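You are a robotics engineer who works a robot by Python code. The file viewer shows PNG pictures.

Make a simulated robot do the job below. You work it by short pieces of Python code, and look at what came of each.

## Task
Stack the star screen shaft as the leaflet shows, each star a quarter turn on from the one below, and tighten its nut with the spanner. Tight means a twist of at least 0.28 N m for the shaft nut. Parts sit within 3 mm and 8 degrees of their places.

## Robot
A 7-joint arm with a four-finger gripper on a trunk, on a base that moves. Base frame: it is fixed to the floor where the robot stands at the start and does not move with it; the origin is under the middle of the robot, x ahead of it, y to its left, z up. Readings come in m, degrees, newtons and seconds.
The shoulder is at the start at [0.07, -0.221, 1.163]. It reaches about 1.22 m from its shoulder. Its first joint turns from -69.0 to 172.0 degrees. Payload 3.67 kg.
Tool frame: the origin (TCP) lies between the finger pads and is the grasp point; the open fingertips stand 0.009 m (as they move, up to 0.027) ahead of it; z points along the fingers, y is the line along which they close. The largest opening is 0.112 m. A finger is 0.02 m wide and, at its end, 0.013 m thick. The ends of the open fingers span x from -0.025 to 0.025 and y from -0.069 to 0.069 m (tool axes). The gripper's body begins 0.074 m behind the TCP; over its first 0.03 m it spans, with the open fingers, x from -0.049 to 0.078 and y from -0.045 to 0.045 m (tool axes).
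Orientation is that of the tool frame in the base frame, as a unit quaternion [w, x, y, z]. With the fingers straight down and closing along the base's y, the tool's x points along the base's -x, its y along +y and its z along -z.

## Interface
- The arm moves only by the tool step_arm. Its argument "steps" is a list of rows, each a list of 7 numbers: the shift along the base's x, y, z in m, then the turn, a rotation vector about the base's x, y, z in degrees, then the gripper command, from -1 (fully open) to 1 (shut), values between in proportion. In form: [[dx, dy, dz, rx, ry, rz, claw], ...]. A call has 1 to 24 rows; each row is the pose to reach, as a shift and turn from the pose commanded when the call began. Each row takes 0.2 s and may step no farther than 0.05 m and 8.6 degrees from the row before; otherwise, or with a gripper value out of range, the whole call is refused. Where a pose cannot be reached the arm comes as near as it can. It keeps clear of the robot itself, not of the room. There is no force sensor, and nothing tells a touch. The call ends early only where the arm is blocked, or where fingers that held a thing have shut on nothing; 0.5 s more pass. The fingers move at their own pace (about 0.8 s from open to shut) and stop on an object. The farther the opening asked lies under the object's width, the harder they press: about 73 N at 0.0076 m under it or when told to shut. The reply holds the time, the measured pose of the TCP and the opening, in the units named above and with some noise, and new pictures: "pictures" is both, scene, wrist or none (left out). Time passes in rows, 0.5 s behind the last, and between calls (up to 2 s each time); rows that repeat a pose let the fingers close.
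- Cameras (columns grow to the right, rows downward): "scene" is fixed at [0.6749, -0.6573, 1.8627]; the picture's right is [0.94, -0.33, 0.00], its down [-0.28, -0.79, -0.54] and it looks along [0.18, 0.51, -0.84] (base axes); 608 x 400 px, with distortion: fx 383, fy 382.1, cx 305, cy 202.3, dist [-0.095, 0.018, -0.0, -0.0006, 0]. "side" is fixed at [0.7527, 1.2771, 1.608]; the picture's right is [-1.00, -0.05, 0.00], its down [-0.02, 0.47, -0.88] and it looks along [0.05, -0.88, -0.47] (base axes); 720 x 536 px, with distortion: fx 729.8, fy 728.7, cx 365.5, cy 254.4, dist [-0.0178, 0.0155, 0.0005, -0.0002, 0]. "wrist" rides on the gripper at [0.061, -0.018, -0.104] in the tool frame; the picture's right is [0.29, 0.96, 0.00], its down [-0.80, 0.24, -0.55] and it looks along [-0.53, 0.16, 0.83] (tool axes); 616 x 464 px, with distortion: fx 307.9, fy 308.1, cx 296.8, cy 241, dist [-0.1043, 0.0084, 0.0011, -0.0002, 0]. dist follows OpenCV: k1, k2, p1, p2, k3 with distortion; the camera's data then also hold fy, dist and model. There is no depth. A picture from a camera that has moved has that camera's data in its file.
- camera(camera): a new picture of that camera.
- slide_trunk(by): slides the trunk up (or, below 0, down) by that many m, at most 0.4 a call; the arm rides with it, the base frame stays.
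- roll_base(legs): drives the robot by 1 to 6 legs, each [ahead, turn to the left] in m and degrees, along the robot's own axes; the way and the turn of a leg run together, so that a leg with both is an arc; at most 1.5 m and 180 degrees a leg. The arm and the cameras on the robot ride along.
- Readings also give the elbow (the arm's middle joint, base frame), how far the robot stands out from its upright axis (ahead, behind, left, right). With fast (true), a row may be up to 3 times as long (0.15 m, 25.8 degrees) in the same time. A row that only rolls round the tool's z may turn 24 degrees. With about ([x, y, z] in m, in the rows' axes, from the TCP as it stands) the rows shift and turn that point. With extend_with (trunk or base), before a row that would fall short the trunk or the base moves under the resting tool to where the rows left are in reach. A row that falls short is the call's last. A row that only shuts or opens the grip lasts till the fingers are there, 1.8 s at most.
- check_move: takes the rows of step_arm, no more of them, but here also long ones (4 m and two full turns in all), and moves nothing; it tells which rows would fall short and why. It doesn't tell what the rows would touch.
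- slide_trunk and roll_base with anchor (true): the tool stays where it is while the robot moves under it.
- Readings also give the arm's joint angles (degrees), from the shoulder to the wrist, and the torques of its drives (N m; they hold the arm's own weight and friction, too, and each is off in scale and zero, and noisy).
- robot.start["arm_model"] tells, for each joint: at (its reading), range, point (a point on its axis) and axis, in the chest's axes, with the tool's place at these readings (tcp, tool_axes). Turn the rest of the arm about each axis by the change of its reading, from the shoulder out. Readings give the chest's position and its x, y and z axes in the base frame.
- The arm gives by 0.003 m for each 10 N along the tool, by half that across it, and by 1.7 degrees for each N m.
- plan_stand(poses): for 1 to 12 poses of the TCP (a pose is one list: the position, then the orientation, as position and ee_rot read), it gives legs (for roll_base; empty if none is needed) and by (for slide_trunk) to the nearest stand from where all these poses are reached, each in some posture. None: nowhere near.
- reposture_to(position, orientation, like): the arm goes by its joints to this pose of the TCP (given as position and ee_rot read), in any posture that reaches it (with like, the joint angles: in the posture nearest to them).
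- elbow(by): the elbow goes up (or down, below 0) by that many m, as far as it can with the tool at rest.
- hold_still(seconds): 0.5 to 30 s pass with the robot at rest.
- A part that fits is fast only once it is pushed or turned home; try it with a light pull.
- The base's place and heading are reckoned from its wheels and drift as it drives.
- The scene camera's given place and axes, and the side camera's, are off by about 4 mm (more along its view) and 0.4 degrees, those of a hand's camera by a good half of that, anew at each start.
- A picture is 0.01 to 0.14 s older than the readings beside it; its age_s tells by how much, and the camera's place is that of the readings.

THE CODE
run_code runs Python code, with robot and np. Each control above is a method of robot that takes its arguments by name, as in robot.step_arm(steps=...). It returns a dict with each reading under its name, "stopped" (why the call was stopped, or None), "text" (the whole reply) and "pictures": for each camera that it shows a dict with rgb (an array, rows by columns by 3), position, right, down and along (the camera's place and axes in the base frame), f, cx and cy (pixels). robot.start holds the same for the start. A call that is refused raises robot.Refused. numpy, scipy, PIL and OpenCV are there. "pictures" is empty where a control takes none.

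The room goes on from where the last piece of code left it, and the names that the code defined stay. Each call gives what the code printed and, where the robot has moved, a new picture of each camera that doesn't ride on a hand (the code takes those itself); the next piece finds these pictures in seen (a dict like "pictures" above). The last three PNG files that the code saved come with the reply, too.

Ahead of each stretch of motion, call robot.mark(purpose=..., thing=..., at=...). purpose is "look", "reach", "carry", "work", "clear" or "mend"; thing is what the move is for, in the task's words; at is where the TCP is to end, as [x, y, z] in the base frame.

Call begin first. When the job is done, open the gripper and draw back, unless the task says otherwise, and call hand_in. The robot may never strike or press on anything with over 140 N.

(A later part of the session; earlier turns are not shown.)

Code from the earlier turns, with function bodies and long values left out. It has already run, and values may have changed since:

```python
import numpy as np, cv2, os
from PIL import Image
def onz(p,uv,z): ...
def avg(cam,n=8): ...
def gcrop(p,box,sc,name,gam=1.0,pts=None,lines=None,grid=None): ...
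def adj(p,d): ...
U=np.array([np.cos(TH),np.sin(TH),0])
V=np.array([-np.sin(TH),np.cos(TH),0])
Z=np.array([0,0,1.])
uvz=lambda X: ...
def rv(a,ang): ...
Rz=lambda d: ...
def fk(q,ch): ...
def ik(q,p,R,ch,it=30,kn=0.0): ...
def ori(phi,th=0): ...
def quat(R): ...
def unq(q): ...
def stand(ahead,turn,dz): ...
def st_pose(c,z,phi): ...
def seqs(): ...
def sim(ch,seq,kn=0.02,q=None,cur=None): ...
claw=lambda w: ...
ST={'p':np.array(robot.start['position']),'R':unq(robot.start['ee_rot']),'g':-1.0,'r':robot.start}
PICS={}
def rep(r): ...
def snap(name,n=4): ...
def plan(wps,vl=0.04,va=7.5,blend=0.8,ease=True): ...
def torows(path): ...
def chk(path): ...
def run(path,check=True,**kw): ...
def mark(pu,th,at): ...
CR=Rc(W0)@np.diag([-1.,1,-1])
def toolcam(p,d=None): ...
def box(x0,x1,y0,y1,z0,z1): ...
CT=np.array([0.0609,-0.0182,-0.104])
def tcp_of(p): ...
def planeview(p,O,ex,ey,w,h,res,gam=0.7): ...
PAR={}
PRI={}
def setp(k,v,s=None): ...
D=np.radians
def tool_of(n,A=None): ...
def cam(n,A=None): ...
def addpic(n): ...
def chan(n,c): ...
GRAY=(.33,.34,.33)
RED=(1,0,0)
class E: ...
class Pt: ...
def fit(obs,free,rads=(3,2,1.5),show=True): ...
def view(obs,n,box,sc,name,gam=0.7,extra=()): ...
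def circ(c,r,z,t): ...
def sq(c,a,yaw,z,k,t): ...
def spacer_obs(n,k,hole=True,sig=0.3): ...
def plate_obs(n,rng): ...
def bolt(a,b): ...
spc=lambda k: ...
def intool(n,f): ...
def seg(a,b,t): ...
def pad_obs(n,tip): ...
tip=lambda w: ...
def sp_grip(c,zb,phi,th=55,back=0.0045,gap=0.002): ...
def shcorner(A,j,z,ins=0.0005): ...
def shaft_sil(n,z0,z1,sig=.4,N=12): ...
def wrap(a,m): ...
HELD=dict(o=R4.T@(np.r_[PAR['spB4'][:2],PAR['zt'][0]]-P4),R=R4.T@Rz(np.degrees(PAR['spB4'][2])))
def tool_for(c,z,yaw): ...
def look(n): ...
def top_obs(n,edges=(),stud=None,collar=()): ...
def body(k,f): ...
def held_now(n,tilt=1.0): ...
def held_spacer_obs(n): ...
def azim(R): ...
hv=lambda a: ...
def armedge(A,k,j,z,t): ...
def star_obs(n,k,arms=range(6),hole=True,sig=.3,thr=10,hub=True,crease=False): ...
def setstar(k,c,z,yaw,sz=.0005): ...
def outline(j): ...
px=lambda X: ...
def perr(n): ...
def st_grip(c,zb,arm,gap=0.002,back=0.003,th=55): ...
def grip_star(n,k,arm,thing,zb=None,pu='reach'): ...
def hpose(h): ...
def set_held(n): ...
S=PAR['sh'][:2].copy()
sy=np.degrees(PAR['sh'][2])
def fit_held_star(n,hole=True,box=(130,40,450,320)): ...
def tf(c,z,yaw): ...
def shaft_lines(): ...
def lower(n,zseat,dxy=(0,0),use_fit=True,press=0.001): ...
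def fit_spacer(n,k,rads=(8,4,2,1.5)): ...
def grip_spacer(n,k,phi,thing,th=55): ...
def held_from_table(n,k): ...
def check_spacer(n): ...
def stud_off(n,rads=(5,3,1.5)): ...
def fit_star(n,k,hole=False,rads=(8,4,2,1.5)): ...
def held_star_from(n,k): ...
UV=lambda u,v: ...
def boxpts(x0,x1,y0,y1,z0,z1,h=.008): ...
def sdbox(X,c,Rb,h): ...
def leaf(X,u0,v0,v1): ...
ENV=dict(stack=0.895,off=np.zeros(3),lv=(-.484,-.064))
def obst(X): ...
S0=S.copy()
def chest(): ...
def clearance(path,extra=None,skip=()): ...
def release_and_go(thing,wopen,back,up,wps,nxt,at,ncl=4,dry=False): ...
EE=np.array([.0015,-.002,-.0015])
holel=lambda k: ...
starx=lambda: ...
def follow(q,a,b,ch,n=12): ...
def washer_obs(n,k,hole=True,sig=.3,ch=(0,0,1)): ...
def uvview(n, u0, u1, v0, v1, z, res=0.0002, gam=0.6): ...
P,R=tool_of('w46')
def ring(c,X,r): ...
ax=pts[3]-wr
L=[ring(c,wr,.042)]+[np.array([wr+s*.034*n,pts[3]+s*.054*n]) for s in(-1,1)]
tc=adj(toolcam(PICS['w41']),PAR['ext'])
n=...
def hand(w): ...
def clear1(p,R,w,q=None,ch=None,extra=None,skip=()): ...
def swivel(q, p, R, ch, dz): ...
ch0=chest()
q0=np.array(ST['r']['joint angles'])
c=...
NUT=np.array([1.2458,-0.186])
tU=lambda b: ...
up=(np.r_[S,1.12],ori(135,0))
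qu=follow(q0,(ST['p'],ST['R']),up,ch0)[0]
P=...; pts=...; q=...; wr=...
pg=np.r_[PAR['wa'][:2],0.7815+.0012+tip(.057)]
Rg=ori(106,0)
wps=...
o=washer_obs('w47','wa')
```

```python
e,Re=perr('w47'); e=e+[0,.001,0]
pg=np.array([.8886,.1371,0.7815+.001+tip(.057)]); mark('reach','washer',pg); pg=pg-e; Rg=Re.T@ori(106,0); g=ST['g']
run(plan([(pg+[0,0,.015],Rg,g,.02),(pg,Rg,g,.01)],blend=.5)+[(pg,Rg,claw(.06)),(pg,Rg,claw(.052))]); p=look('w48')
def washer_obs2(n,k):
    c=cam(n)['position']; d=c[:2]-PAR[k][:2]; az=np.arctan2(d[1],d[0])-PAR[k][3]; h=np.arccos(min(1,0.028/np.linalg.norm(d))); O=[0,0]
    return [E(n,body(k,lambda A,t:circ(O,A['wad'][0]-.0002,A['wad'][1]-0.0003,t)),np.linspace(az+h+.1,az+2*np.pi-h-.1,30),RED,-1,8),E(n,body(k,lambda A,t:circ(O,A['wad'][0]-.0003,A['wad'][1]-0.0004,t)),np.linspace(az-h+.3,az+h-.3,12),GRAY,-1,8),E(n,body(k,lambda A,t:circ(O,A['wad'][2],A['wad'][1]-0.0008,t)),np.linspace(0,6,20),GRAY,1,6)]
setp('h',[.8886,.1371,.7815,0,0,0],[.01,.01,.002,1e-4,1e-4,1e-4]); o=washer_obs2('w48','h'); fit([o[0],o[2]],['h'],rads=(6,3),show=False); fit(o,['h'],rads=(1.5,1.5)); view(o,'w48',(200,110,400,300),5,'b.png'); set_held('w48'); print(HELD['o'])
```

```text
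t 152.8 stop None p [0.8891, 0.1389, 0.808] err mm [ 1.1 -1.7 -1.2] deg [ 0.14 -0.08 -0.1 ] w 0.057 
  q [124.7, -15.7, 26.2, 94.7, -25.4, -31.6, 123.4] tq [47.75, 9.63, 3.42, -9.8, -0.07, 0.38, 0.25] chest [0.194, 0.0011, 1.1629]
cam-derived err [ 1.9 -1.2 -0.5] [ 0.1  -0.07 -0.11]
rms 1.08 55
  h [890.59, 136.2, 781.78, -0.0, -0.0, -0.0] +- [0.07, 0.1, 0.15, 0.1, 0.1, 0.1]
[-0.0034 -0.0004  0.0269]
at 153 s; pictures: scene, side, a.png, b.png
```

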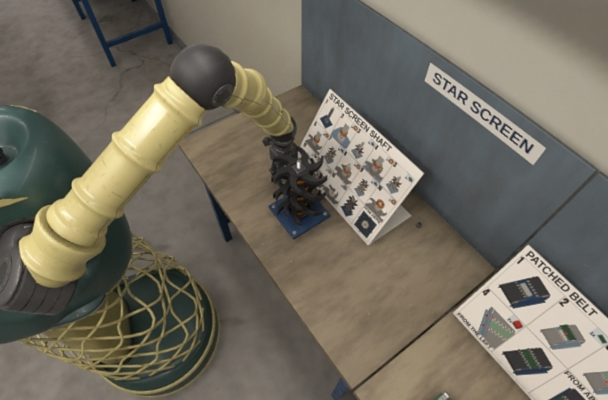

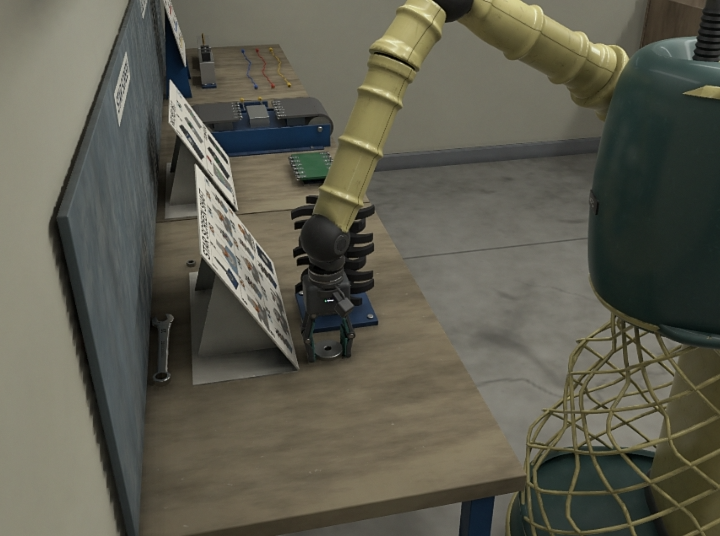

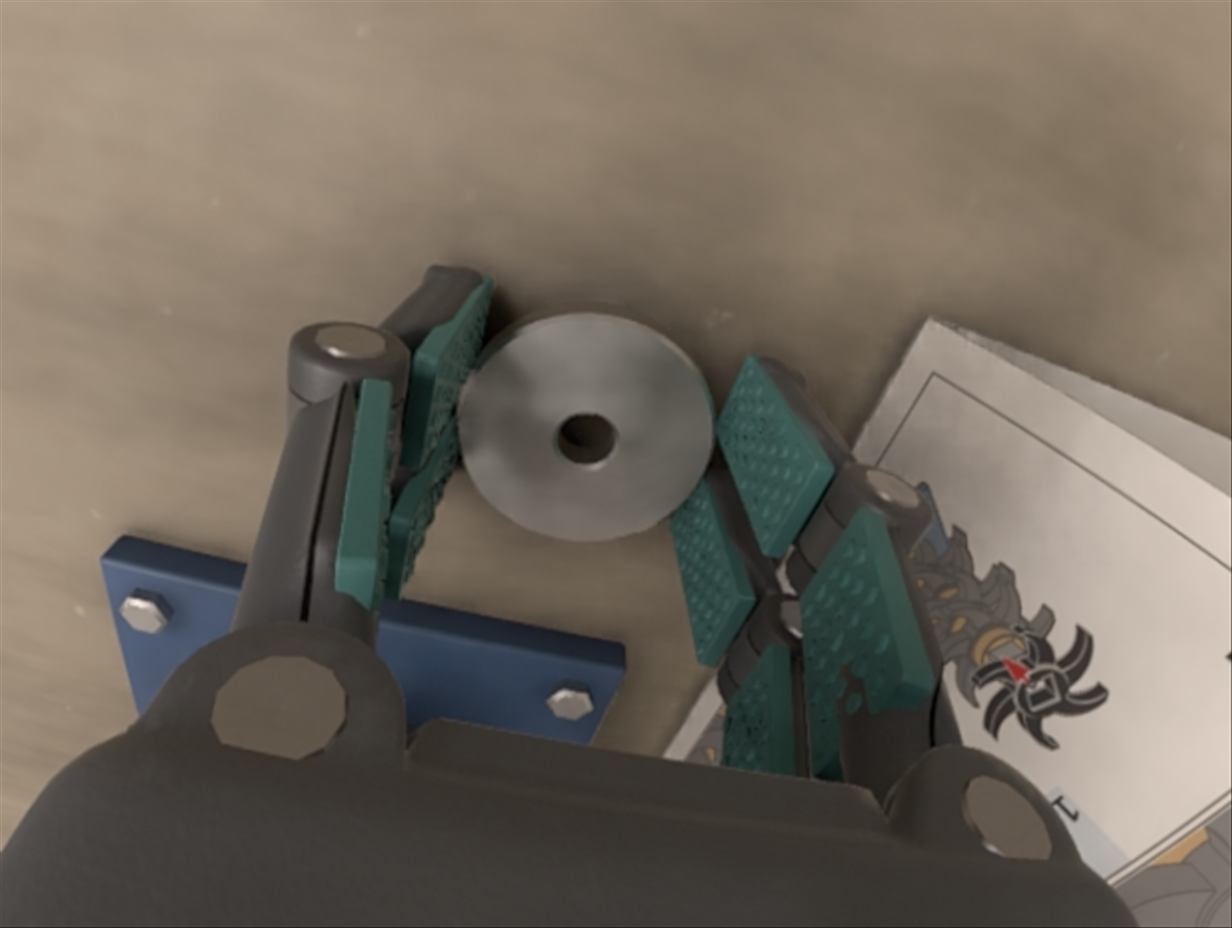

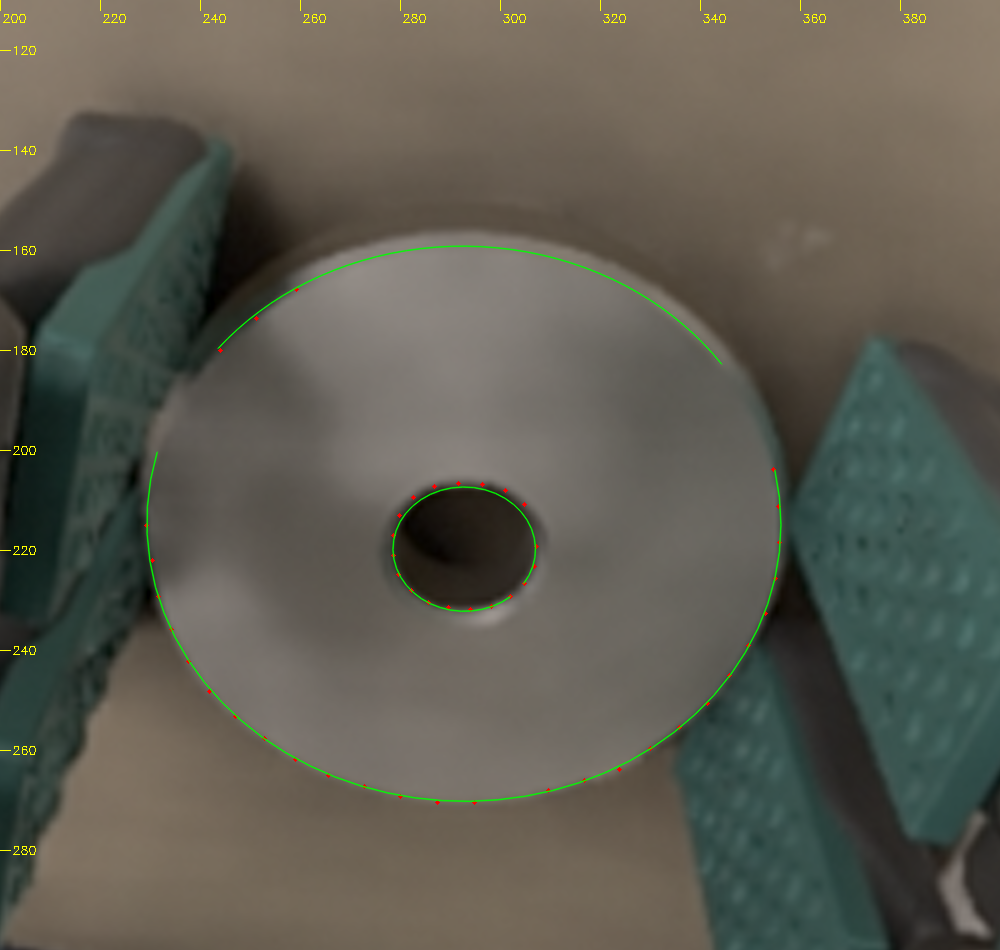

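```python
o[1].sig=.15; fit(o,['h'],rads=(4,3,2)); view(o,'w48',(200,110,400,300),4,'c.png'); set_held('w48'); print(HELD['o'])
g=ST['g']; S=S0+[0,.0005]
mark('carry','washer',tool_for(S,1.021,0)[0])
path=plan([(*tf(PAR['h'][:2]+.01*V[:2],0.82,0),g,.02),(*tf(UV(.885,-.10),1.06,0),g),(*tf(S,1.072,0),g,.035),(*tf(S,1.055,0),g,.012)]); print(len(path)); c=clearance(path); assert min(v[0] for v in c.values())>.012
run(path); p=look('w49')
```

```text
rms 1.35 64
  h [889.64, 137.85, 784.18, -0.0, -0.0, 0.0] +- [0.04, 0.04, 0.11, 0.1, 0.1, 0.1]
[-0.0015 -0.0009  0.0245]
16
{'leaf': (0.0206, 'finger', 0), 'nb': (0.5716, 'finger', 15), 'wall': (0.291, 'link', 1), 'shaft': (0.0219, 'finger', 15), 'stack': (0.0214, 'body', 0)} [147.   5.  29. 104. -25. -50. 114.]
t 156.3 stop None p [0.8874, -0.0108, 1.0791] err mm [-0.1 -2.1 -1.9] deg [ 0.04 -0.02 -0.06] w 0.057 
  q [146.7, 5.0, 29.2, 104.4, -25.6, -50.0, 113.8] tq [44.37, 4.82, 6.09, -14.07, 0.05, -0.02, 0.16] chest [0.1943, 0.0003, 1.164]
cam-derived err [ 1.3 -0.6 -2.9] [-0.13  0.13  0.03]
at 156 s; pictures: scene, side, c.png, a.png
```

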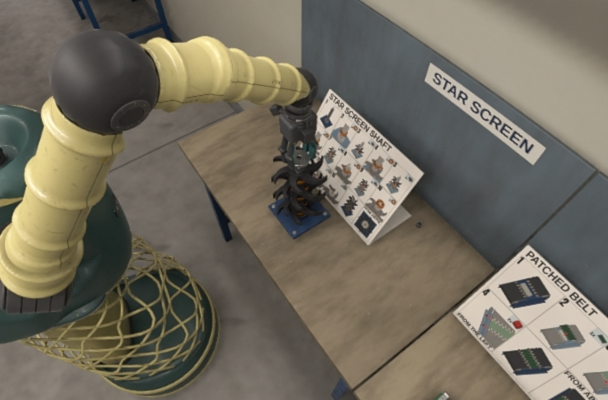

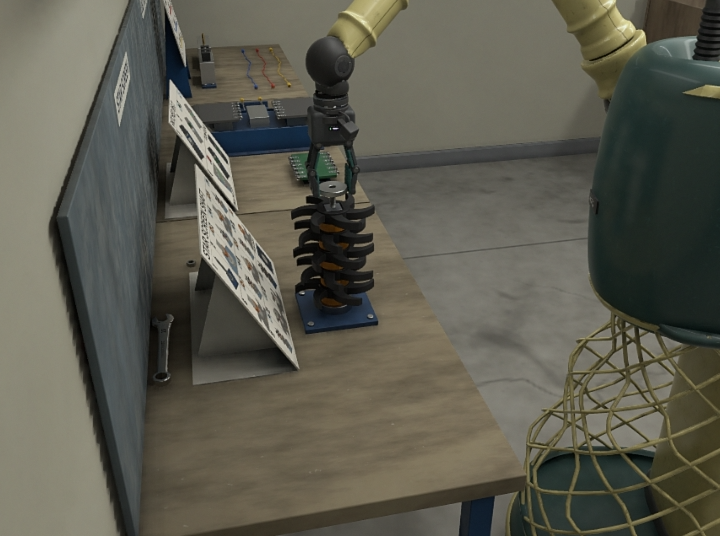

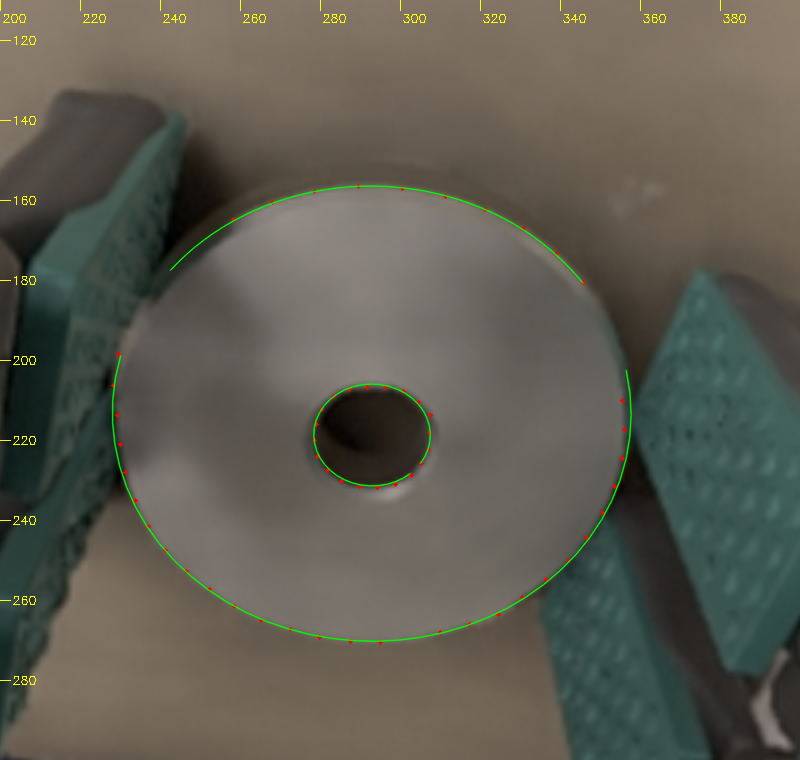

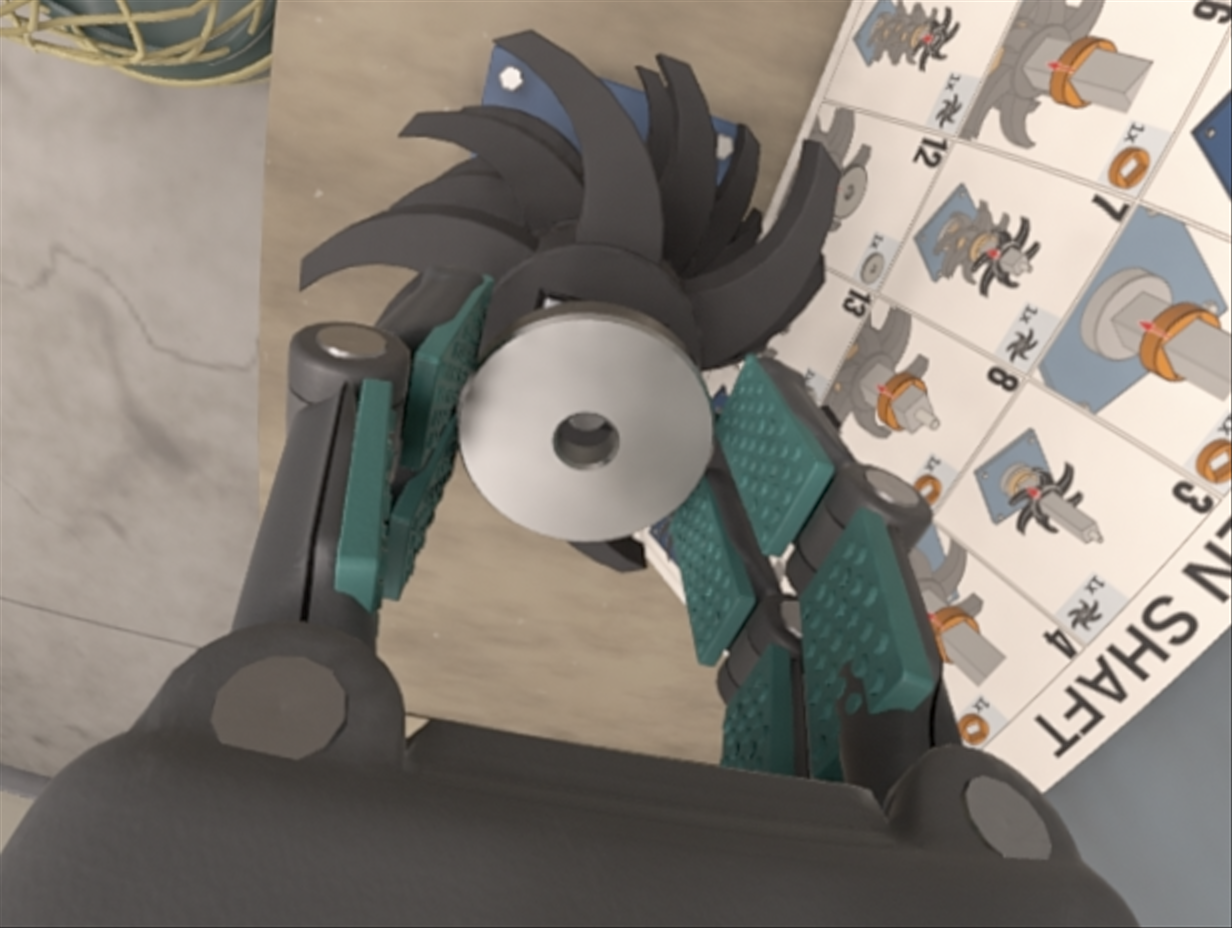

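```python
PICS['SD4']=avg('side',10)
setstar('s5',S0,0.9970,sy,.002)
def top_star(n,arms=(1,2,3),rads=(5,3,1.5)):
    setstar('s5',S0+ENV['off'][:2],0.9970,sy,.002); o=star_obs(n,'s5',arms=arms,crease=True,hole=False,hub=False,thr=7); fit(o,['s5'],rads=rads); return o
os_=top_star('w49'); view(os_,'w49',(140,0,440,200),4,'b.png',.6)
held_now('w49',.05); print(PAR['h']); PRI['h'][1][2]=.004
c=cam('w49')['position']; d=c[:2]-PAR['h'][:2]; az=np.arctan2(d[1],d[0])-PAR['h'][3]; O=[0,0]
setp('wad',[.029,.0075,.0066],[.0002,.001,.0005])
ow=[E('w49',body('h',lambda A,t:circ(O,A['wad'][0]-.0001,A['wad'][1]-0.0005,t)),np.linspace(az+1.7,az+2*np.pi-1.7,24),RED,-1,8),
 E('w49',body('h',lambda A,t:circ(O,A['wad'][0]-.0003,A['wad'][1]-0.0003,t)),np.linspace(az-.9,az+.9,12),GRAY,-1,8),
 E('w49',body('h',lambda A,t:circ(O,A['wad'][0]-.0001,0.0005,t)),np.linspace(az-.5,az+.5,12),RED,-1,4)]
fit(ow,['h','wad'],rads=(3,2,1.5))
X=np.r_[PAR['s5'][:2],PAR['s5'][2]+.0508]
view(ow,'w49',(215,135,375,285),6,'c.png',.8,extra=[circ(X,.005,X[2],np.linspace(0,6.3,30)),circ(PAR['h'],.0066,PAR['h'][2]+.001,np.linspace(0,6.3,30))])
t=np.linspace(0,6.3,40); view([],'SD4',(300,170,365,220),16,'a.png',.7,extra=[circ(PAR['h'],.029,PAR['h'][2]+PAR['wad'][1],t),circ(PAR['h'],.029,PAR['h'][2],t[:20]),circ(PAR['s5'],.0326,PAR['s5'][2]+.0235,t[:20])]);
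```

```text
rms 0.77 47
  s5 [888.22, -11.13, 997.12, 283.19, 0.0, 0.0] +- [0.08, 0.09, 0.27, 1.35, 0.1, 0.1]
[ 0.8885 -0.011   1.0536  0.0005 -0.0023  0.0023]
rms 0.94 50
  h [888.9, -11.6, 1052.3, 1.16, -2.72, 2.11] +- [0.24, 0.39, 0.9, 100.0, 0.87, 0.86]
  wad [28.98, 8.16, 6.6] +- [0.19, 0.23, 0.5]
at 156 s; pictures: b.png, c.png, a.png
```

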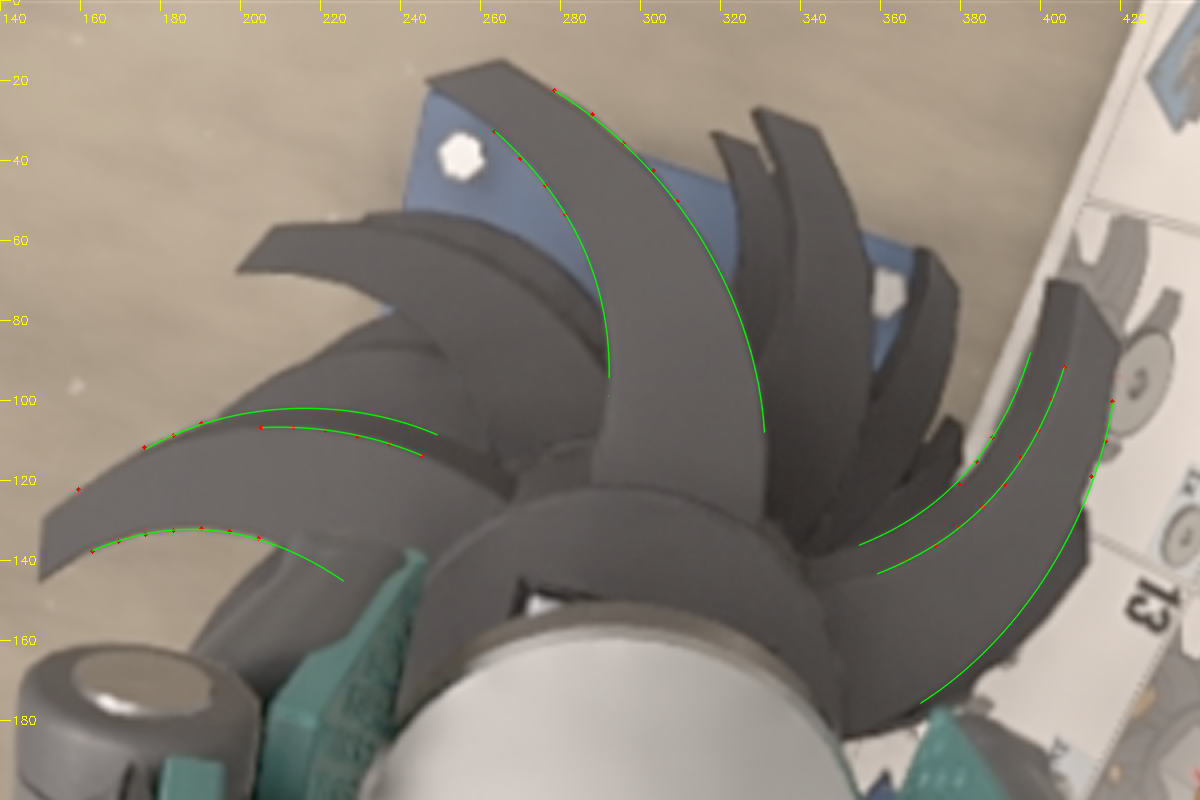

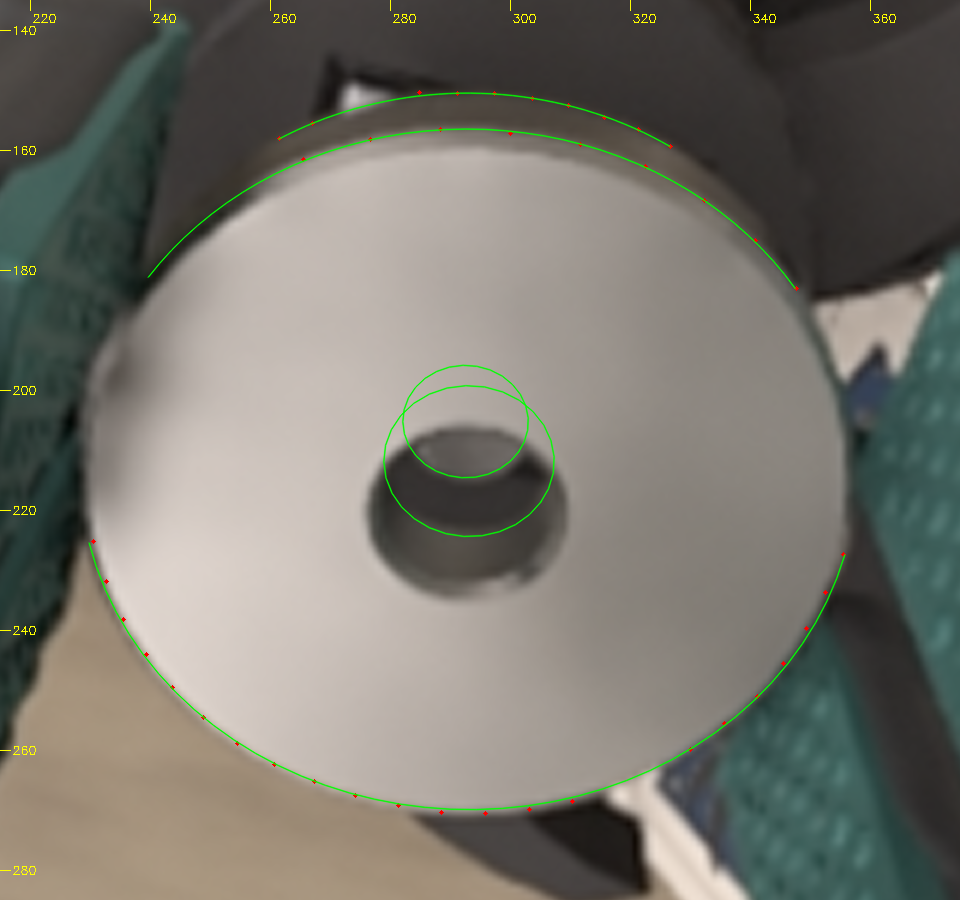

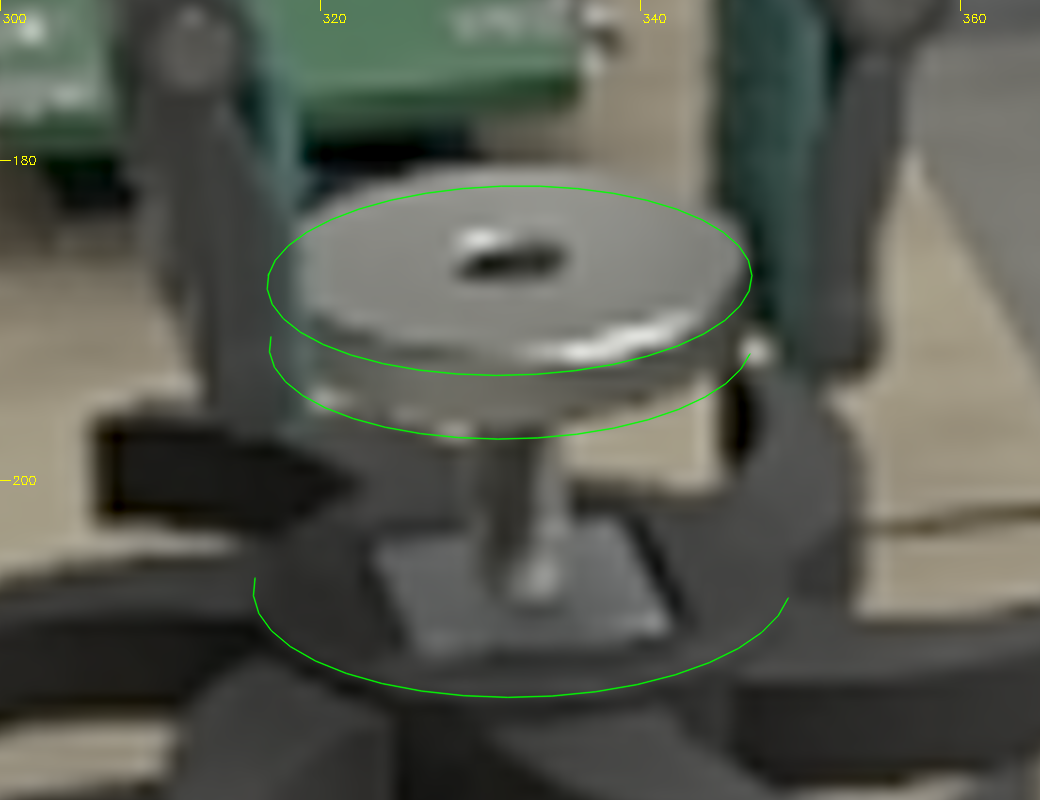

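```python
PAR['h'][:3]+=[0,.0004,.0008]; set_held('w49'); print(HELD['o'])
p1=ST['p']+[-.0005,0,0]; R1=ST['R']
run(plan([(p1+[0,0,-.003],R1,g,.003),(p1+[0,0,-.010],R1,g,.0035),(p1+[0,0,-.033],R1,g,.007)],blend=.4)); p=look('w50')
os_=top_star('w50'); held_now('w50',.05); print(PAR['h']); fit(ow[:0]+[E('w50',o.fn,o.ts,o.ch,o.sign,o.thr) for o in ow[:2]],['h'])
```

```text
[-0.0018 -0.0005  0.025 ]
t 158.2 stop None p [0.8877, -0.0113, 1.0479] err mm [ 0.7 -2.6 -0.1] deg [ 0.11  0.08 -0.06] w 0.057 
  q [145.0, 4.0, 28.0, 105.4, -25.8, -46.7, 113.8] tq [42.63, 5.15, 3.49, -11.38, -0.19, -0.81, 0.1] chest [0.1943, 0.0003, 1.164]
cam-derived err [ 0.9 -2.8 -0.4] [-0.    0.01  0.07]
rms 0.94 61
  s5 [887.72, -12.43, 997.96, 283.82, 0.0, -0.0] +- [0.06, 0.07, 0.18, 1.05, 0.1, 0.1]
[ 0.8881 -0.0133  1.0225  0.002  -0.0005  0.0001]
rms 1.09 38
  h [887.93, -13.59, 1022.1, 6.72, -0.96, 0.11] +- [0.08, 0.1, 0.2, 98.99, 0.87, 0.86]
at 158 s; pictures: scene, side, a.png
```

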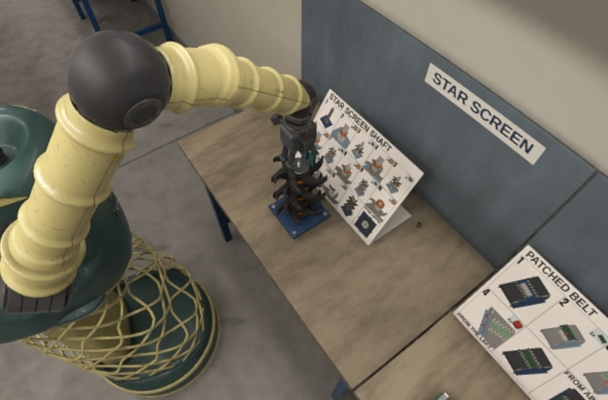

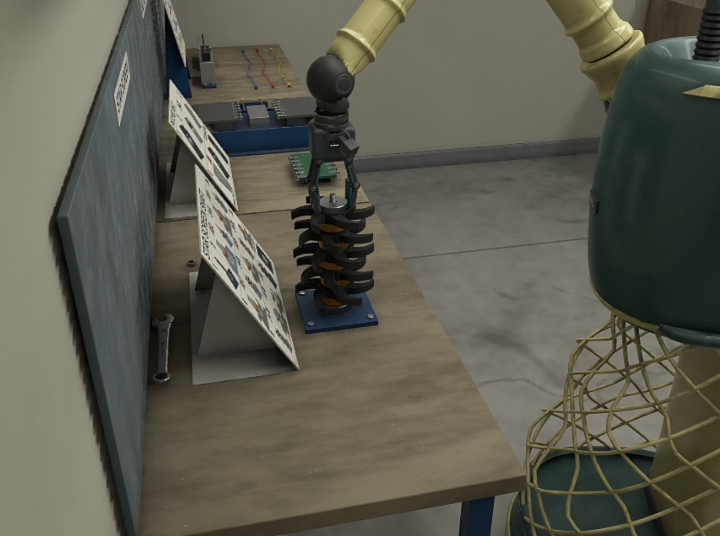

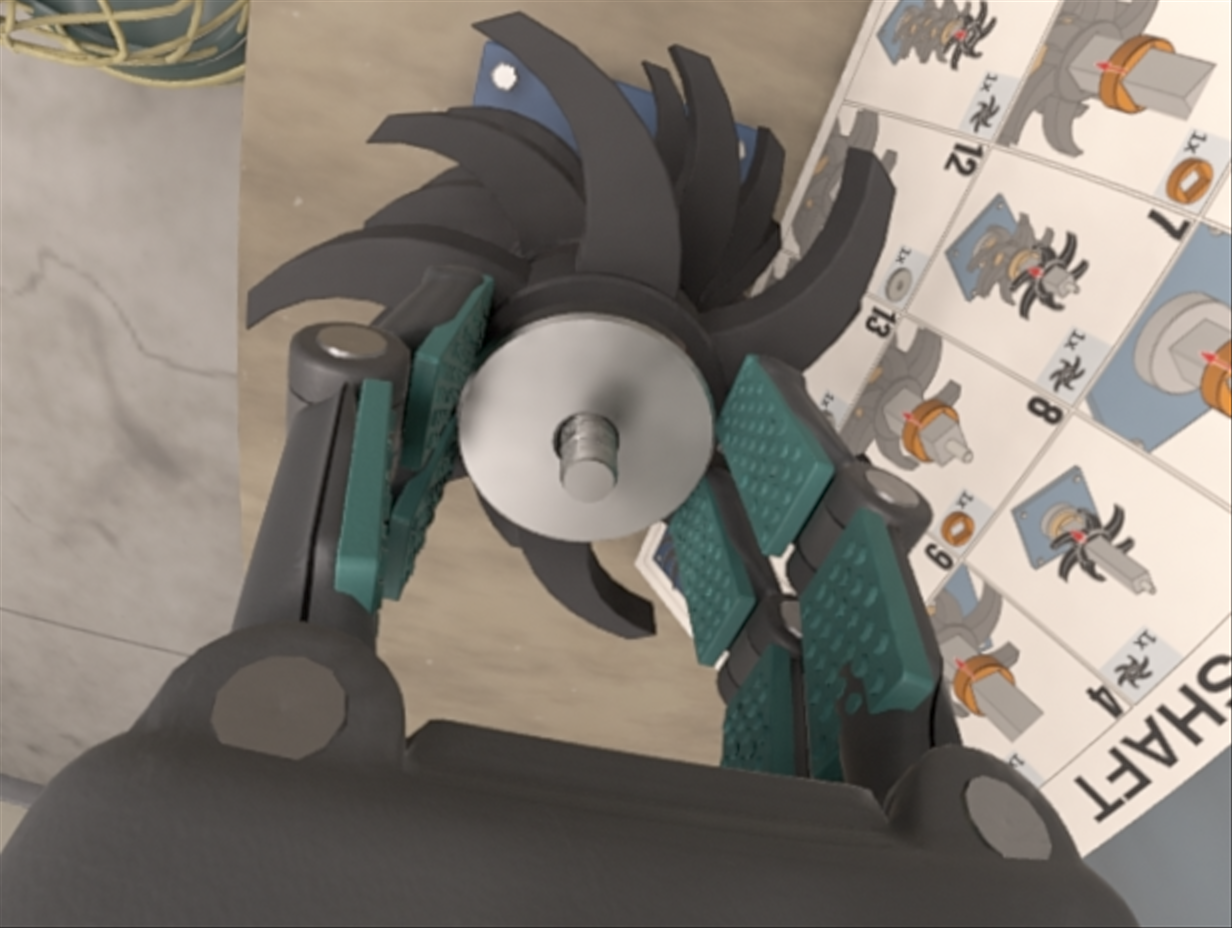

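```python
setp('nd',[.019,.0105,.0056],[.0002,.001,.001]) # across flats, height, bore radius
def hexe(A,j,z,t):   # side j runs from the corner at 60j to the corner at 60j+60
    r=A['nd'][0]/np.sqrt(3); return seg(r*hv(60*j)+z*Z,r*hv(60*j+60)+z*Z,t)
def hexlines(k): return [body(k,lambda A,t:hexe(A,j,z,t))(PAR,np.array([0,1.])) for j in range(6) for z in(0,PAR['nd'][1])]+[body(k,lambda A,t:circ([0,0],A['nd'][2],A['nd'][1],t))(PAR,np.linspace(0,6.3,30))]
for n,(x0,y0),cs in[('w19',(235,20),[(197,408),(358,420),(104,312)]),('w35',(340,37),[(148,378),(305,440),(106,255)])]:
    C=onz(cam(n),[(x0+X/15,y0+Y/15) for X,Y in cs],.7815); d1=C[1]-C[0];d2=C[0]-C[2]; print(n,np.linalg.norm(d1),np.degrees(np.arctan2(d1[1],d1[0])),np.linalg.norm(d2),np.degrees(np.arctan2(d2[1],d2[0])),C[1]+C[2]-C[0])
print(onz(cam('w19'),(235+282/15,20+200/15),.792),onz(cam('w35'),(340+313/15,37+212/15),.792))
ch0=chest(); q0=np.array(ST['r']['joint angles']); up=(np.r_[UV(.90,-.42),1.11],ori(160,0)); qu=follow(q0,(ST['p'],ST['R']),up,ch0)[0]
NUT=np.array([1.2425,-0.190])
def fcl(q,p,R,ch):
    pts=fk(q,ch)[2]; wr=p+R@[0,0,-.2215]; a=np.linspace(.03,1.3,40); return (obst(wr+(pts[4]-wr)*a[:,None])['leaf']-np.minimum(.035+.025*a,.05)).min().round(4)
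for d_,t_,dz_ in[(.10,0,0),(.16,0,0),(.21,12,0),(.21,12,.22)]:
    c1=stand(d_,t_,dz_); ch=(c1[0]+[.194,0,0],c1[1]); P,Q,_,_=fk(qu,ch); print('stand',d_,t_,dz_)
    tg=(np.r_[NUT,.81],ori(286,0)); q,em,dm=follow(qu,(P,Q),tg,ch,20)
    for dz in(0,-.08,-.16):
        q2=swivel(q,*tg,ch,dz); t2=(np.r_[S,1.07],ori(330,0)); q3,em,dm=follow(q2,tg,t2,ch,20); print('  nut',q2.round(0),fcl(q2,*tg,ch),uvz(fk(q2,ch)[2][3]).round(2),'shaft',q3.round(0))
print(clear1(*tg,.03))
```

```text
w19 0.010685631900447842 -33.075147940774116 0.010478548235669396 -92.58613640494801 [ 1.2435 -0.1878  0.7815]
w35 0.010864535703884457 -27.008627139966354 0.011475781865965453 -94.12590435662463 [ 1.2428 -0.1892  0.7815]
[[ 1.2424 -0.1891  0.792 ]] [[ 1.2407 -0.1924  0.792 ]]
stand 0.1 0 0
  nut [100.  23.  52.  63. -65. -65. -74.] 0.0114 [ 0.71 -0.62  1.22] shaft [128.  29.  63. 118. -63. -70. -74.]
  nut [ 89.  27.  75.  63. -84. -76. -71.] 0.013 [ 0.69 -0.65  1.15] shaft [108.  34.  85. 118. -74. -87. -67.]
  nut [  77.   28.   98.   63. -101.  -87.  -71.] 0.0135 [ 0.68 -0.65  1.06] shaft [  90.   33.  106.  118.  -83. -104.  -64.]
stand 0.16 0 0
  nut [104.  27.  49.  77. -68. -61. -67.] 0.0137 [ 0.74 -0.66  1.25] shaft [130.  30.  63. 125. -63. -68. -68.]
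  nut [ 93.  32.  69.  77. -83. -72. -63.] 0.0152 [ 0.72 -0.7   1.18] shaft [114.  35.  81. 125. -71. -83. -62.]
  nut [ 81.  34.  90.  77. -96. -83. -63.] 0.0159 [ 0.7  -0.71  1.09] shaft [ 96.  34. 100. 125. -78. -98. -58.]
stand 0.21 12 0
  nut [114.  46.  38.  94. -73. -56. -59.] 0.0157 [ 0.78 -0.7   1.29] shaft [141.  44.  53. 138. -63. -68. -61.]
  nut [101.  53.  59.  94. -84. -68. -57.] 0.0165 [ 0.75 -0.74  1.21] shaft [124.  51.  73. 138. -69. -81. -55.]
  nut [ 85.  57.  83.  94. -94. -79. -57.] 0.0169 [ 0.73 -0.75  1.13] shaft [103.  52.  95. 138. -73. -94. -51.]
stand 0.21 12 0.22
  nut [ 94.  39.  38.  81. -75. -42. -60.] 0.0151 [ 0.84 -0.66  1.38] shaft [124.  34.  38. 139. -94. -49. -45.]
  nut [ 80.  48.  63.  81. -92. -56. -58.] 0.016 [ 0.79 -0.7   1.3 ] shaft [100.  49.  65. 139. -99. -74. -48.]
  nut [  64.   50.   90.   81. -104.  -68.  -60.] 0.016 [ 0.74 -0.72  1.22] shaft [  76.   52.   91.  139. -103.  -90.  -51.]
{'leaf': (0.0109, 'wrist'), 'nb': (0.1869, 'camera'), 'wall': (0.0433, 'body'), 'shaft': (0.3211, 'body'), 'stack': (0.2627, 'body')}
at 158 s; pictures: none, as the robot has not moved
```

```python
c1=stand(.21,12,0); b0=np.array([.194,0,0]); after=np.r_[UV(1.09,-.56),1.11]
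before=b0+Rz(-12)@(after-b0-np.r_[c1[0][:2],0]); print(uvz(before))
pn=np.r_[NUT,0.7815+.0015+tip(.017)]
wps=[(np.r_[S-.02*V[:2],1.112],ori(118,0),claw(.066),.03),(before,ori(225,0),claw(.04))]
release_and_go('washer',.071,0,.045,wps,'shaft nut',pn)
r=robot.roll_base(legs=[[0.21,12]]); print(r['text'])
def rezero(r,n):
    ST['p']=np.array(r['position']);ST['R']=unq(r['ee_rot']); rep(r); p=look(n); P,R=tcp_of(p); ST['p']=P;ST['R']=R; p['Pc']=P.copy();p['Rcmd']=R.copy(); return p
p=rezero(r,'w51'); print(uvz(ST['p']),azim(ST['R']))
```

```text
[ 0.7716 -0.6564  1.11  ]
21 every row is in reach
{'leaf': (0.191, 'finger', 0), 'nb': (0.3484, 'finger', 17), 'wall': (0.3235, 'link', 0), 'shaft': (0.0392, 'finger', 0), 'stack': (0.0505, 'finger', 0)} [143.  51.  34.  99. -61. -77. -17.]
t 159.7 stop None p [0.8911, -0.0217, 1.0966] err mm [ 1.8 -5.8 -1. ] deg [ 0.31 -0.25 -0.06] w 0.0708 
  q [147.6, 6.7, 29.6, 104.0, -26.2, -51.9, 109.7] tq [42.3, 3.66, 6.65, -13.89, 0.23, -0.06, 0.13] chest [0.1943, -0.0004, 1.1644]
t 163.6 stop None p [0.9204, -0.4196, 1.1081] err mm [-2.4 -1.8 -1.9] deg [ 0.24 -0.27 -0.08] w 0.0399 
  q [143.7, 51.4, 33.6, 99.0, -61.0, -76.9, -16.6] tq [39.33, -14.88, 15.89, -8.46, -0.04, 0.04, 0.14] chest [0.1942, -0.0003, 1.1624]
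clock: 165.9
position: [1.1968, -0.2425, 1.1083]
ee_rot: [-0.001, -0.472, 0.881, -0.001]
gripper_width: 0.0399
joint angles: [143.7, 51.2, 33.5, 98.9, -60.9, -77.2, -16.6]
joint torques: [38.49, -14.06, 16.31, -7.66, -0.01, 0.1, 0.15]
elbow: [0.8148, -0.5191, 1.4192]
trunk travel left (down, up): [-0.611, 0.229]
robot x, y, heading: [0.4029, 0.0214, 11.3]
stands out: [0.786, 0.28, 0.3, 0.712]
chest position: [0.4018, 0.022, 1.1631]
chest axes: [[0.98, 0.1992, -0.0003], [-0.1992, 0.98, 0.0003], [0.0003, -0.0002, 1.0]]
t 165.9 stop None p [1.1968, -0.2425, 1.1083] err mm [0. 0. 0.] deg [0. 0. 0.] w 0.0399 
  q [143.7, 51.2, 33.5, 98.9, -60.9, -77.2, -16.6] tq [38.49, -14.06, 16.31, -7.66, -0.01, 0.1, 0.15] chest [0.4018, 0.022, 1.1631]
cam-derived err [1.4 0.3 1.1] [0.14 0.02 0.13]
[ 1.0848 -0.5637  1.1094] -123.5124187055861
at 166 s; pictures: scene, side, a.png
```

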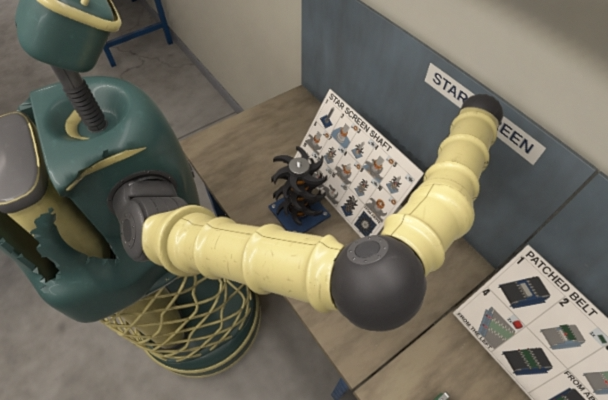

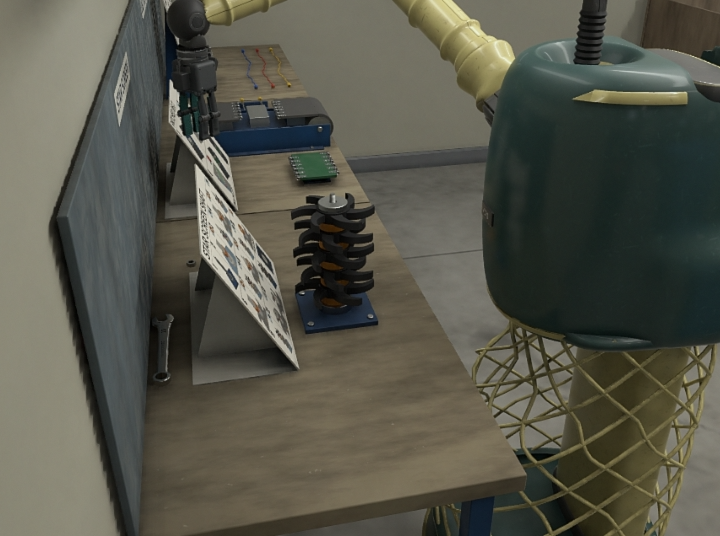

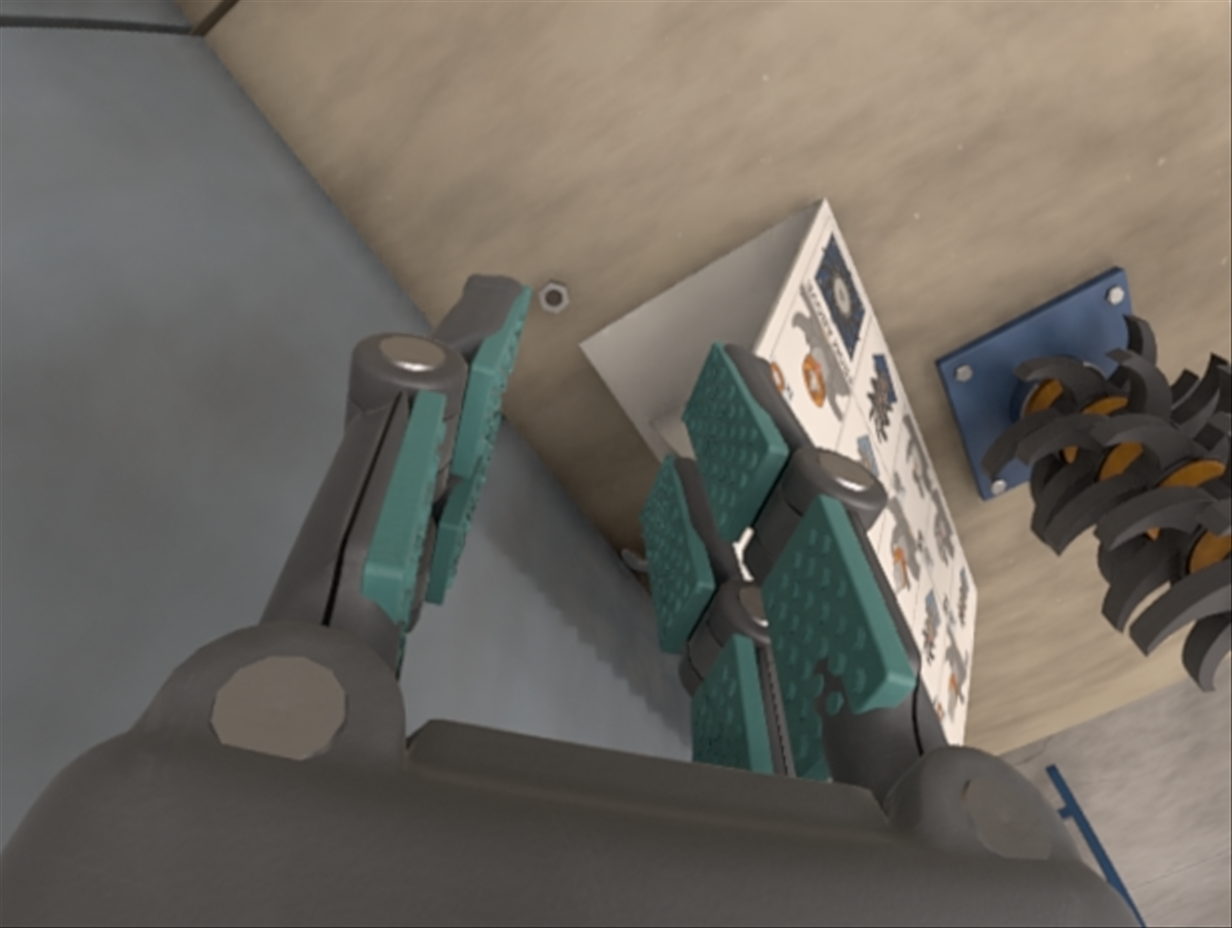

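```python
n='w51'; setp('c_'+n,np.zeros(6),[.01,.01,.001,D(.1),D(.1),D(1)])
o=[Pt(n,bolt(1,-1),(964/2,373/2)),Pt(n,bolt(-1,-1),(1116/2,296/2)),Pt(n,bolt(1,1),(999/2,487/2)),Pt(n,lambda A:A['XleafBR'],(825/2,198/2),.8),Pt(n,lambda A:A['XfootR'],(580/2,345/2),.8)]
fit(o,['c_'+n],rads=(1,)); o+=plate_obs(n,[(0,(-.9,.9)),(3,(-.9,.9))]); 
wall=lambda n,v0,v1:E(n,lambda A,t:A['uw'][0]*U+t[:,None]*V+.7815*Z,np.linspace(v0,v1,14),(1,0,-1),0,3,.5)
setp('uw',[1.2300],[.001]); o.append(wall(n,-.75,-.56)); fit(o,['c_'+n],rads=(3,1.5)); view(o,n,(90,0,616,300),2.3,'a.png')
print(onz(cam(n),(554/2,298/2),.792))
```

```text
rms 0.41 16
  c_w51 [1.49, 3.35, 0.17, 0.05, -0.1, 5.08] +- [1.01, 1.05, 0.8, 1.65, 1.62, 2.64]
rms 0.55 62
  c_w51 [1.96, 3.16, -0.21, 0.39, -0.09, 3.16] +- [0.71, 0.85, 0.61, 1.6, 1.58, 1.09]
[[ 1.2432 -0.1898  0.792 ]]
at 166 s; pictures: a.png
```

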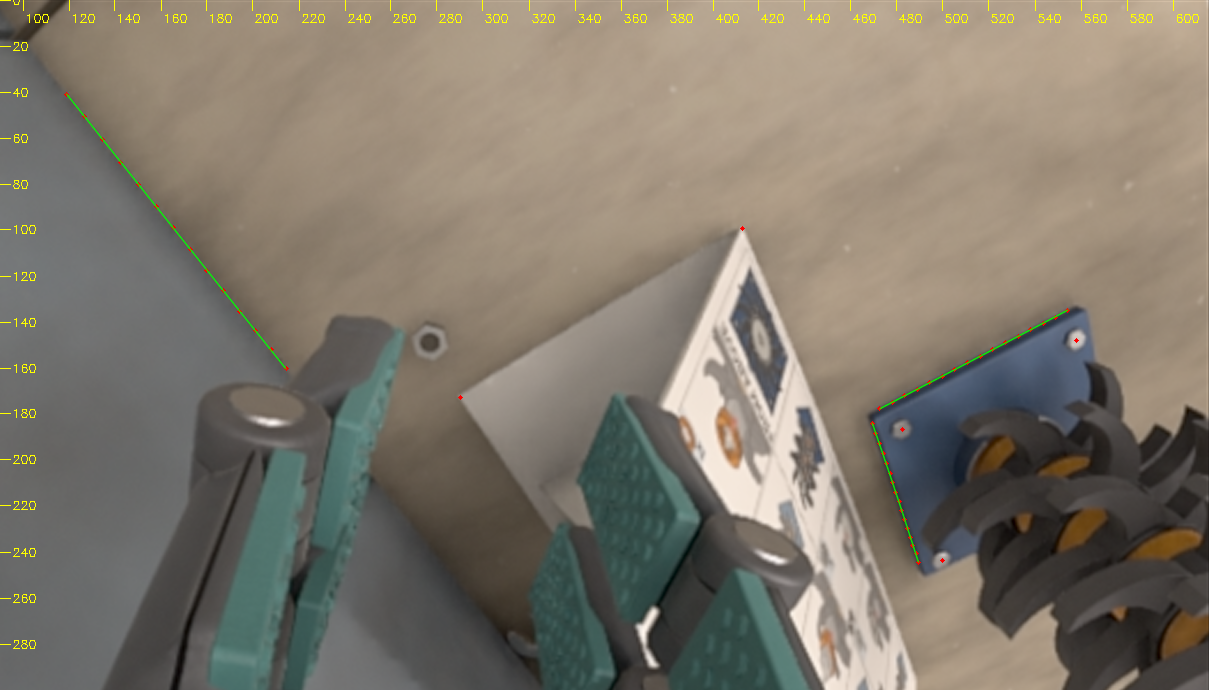

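```python
import inspect
print(ST['r']['text'][:2500])
gcrop(PICS['w51'],(0,0,616,464),2,'a.png',0.75)
p=avg('side',3); gcrop(p,(0,0,720,536),1.6,'b.png',0.8)
p=avg('scene',3); gcrop(p,(0,0,608,400),2,'c.png',0.8)
print({k:np.round(PAR[k],4) for k in PAR if k.startswith('n')})
```

```text
clock: 165.9
position: [1.1968, -0.2425, 1.1083]
ee_rot: [-0.001, -0.472, 0.881, -0.001]
gripper_width: 0.0399
joint angles: [143.7, 51.2, 33.5, 98.9, -60.9, -77.2, -16.6]
joint torques: [38.49, -14.06, 16.31, -7.66, -0.01, 0.1, 0.15]
elbow: [0.8148, -0.5191, 1.4192]
trunk travel left (down, up): [-0.611, 0.229]
robot x, y, heading: [0.4029, 0.0214, 11.3]
stands out: [0.786, 0.28, 0.3, 0.712]
chest position: [0.4018, 0.022, 1.1631]
chest axes: [[0.98, 0.1992, -0.0003], [-0.1992, 0.98, 0.0003], [0.0003, -0.0002, 1.0]]
{'nd': array([0.019 , 0.0105, 0.0056])}
at 166 s; pictures: a.png, b.png, c.png
```

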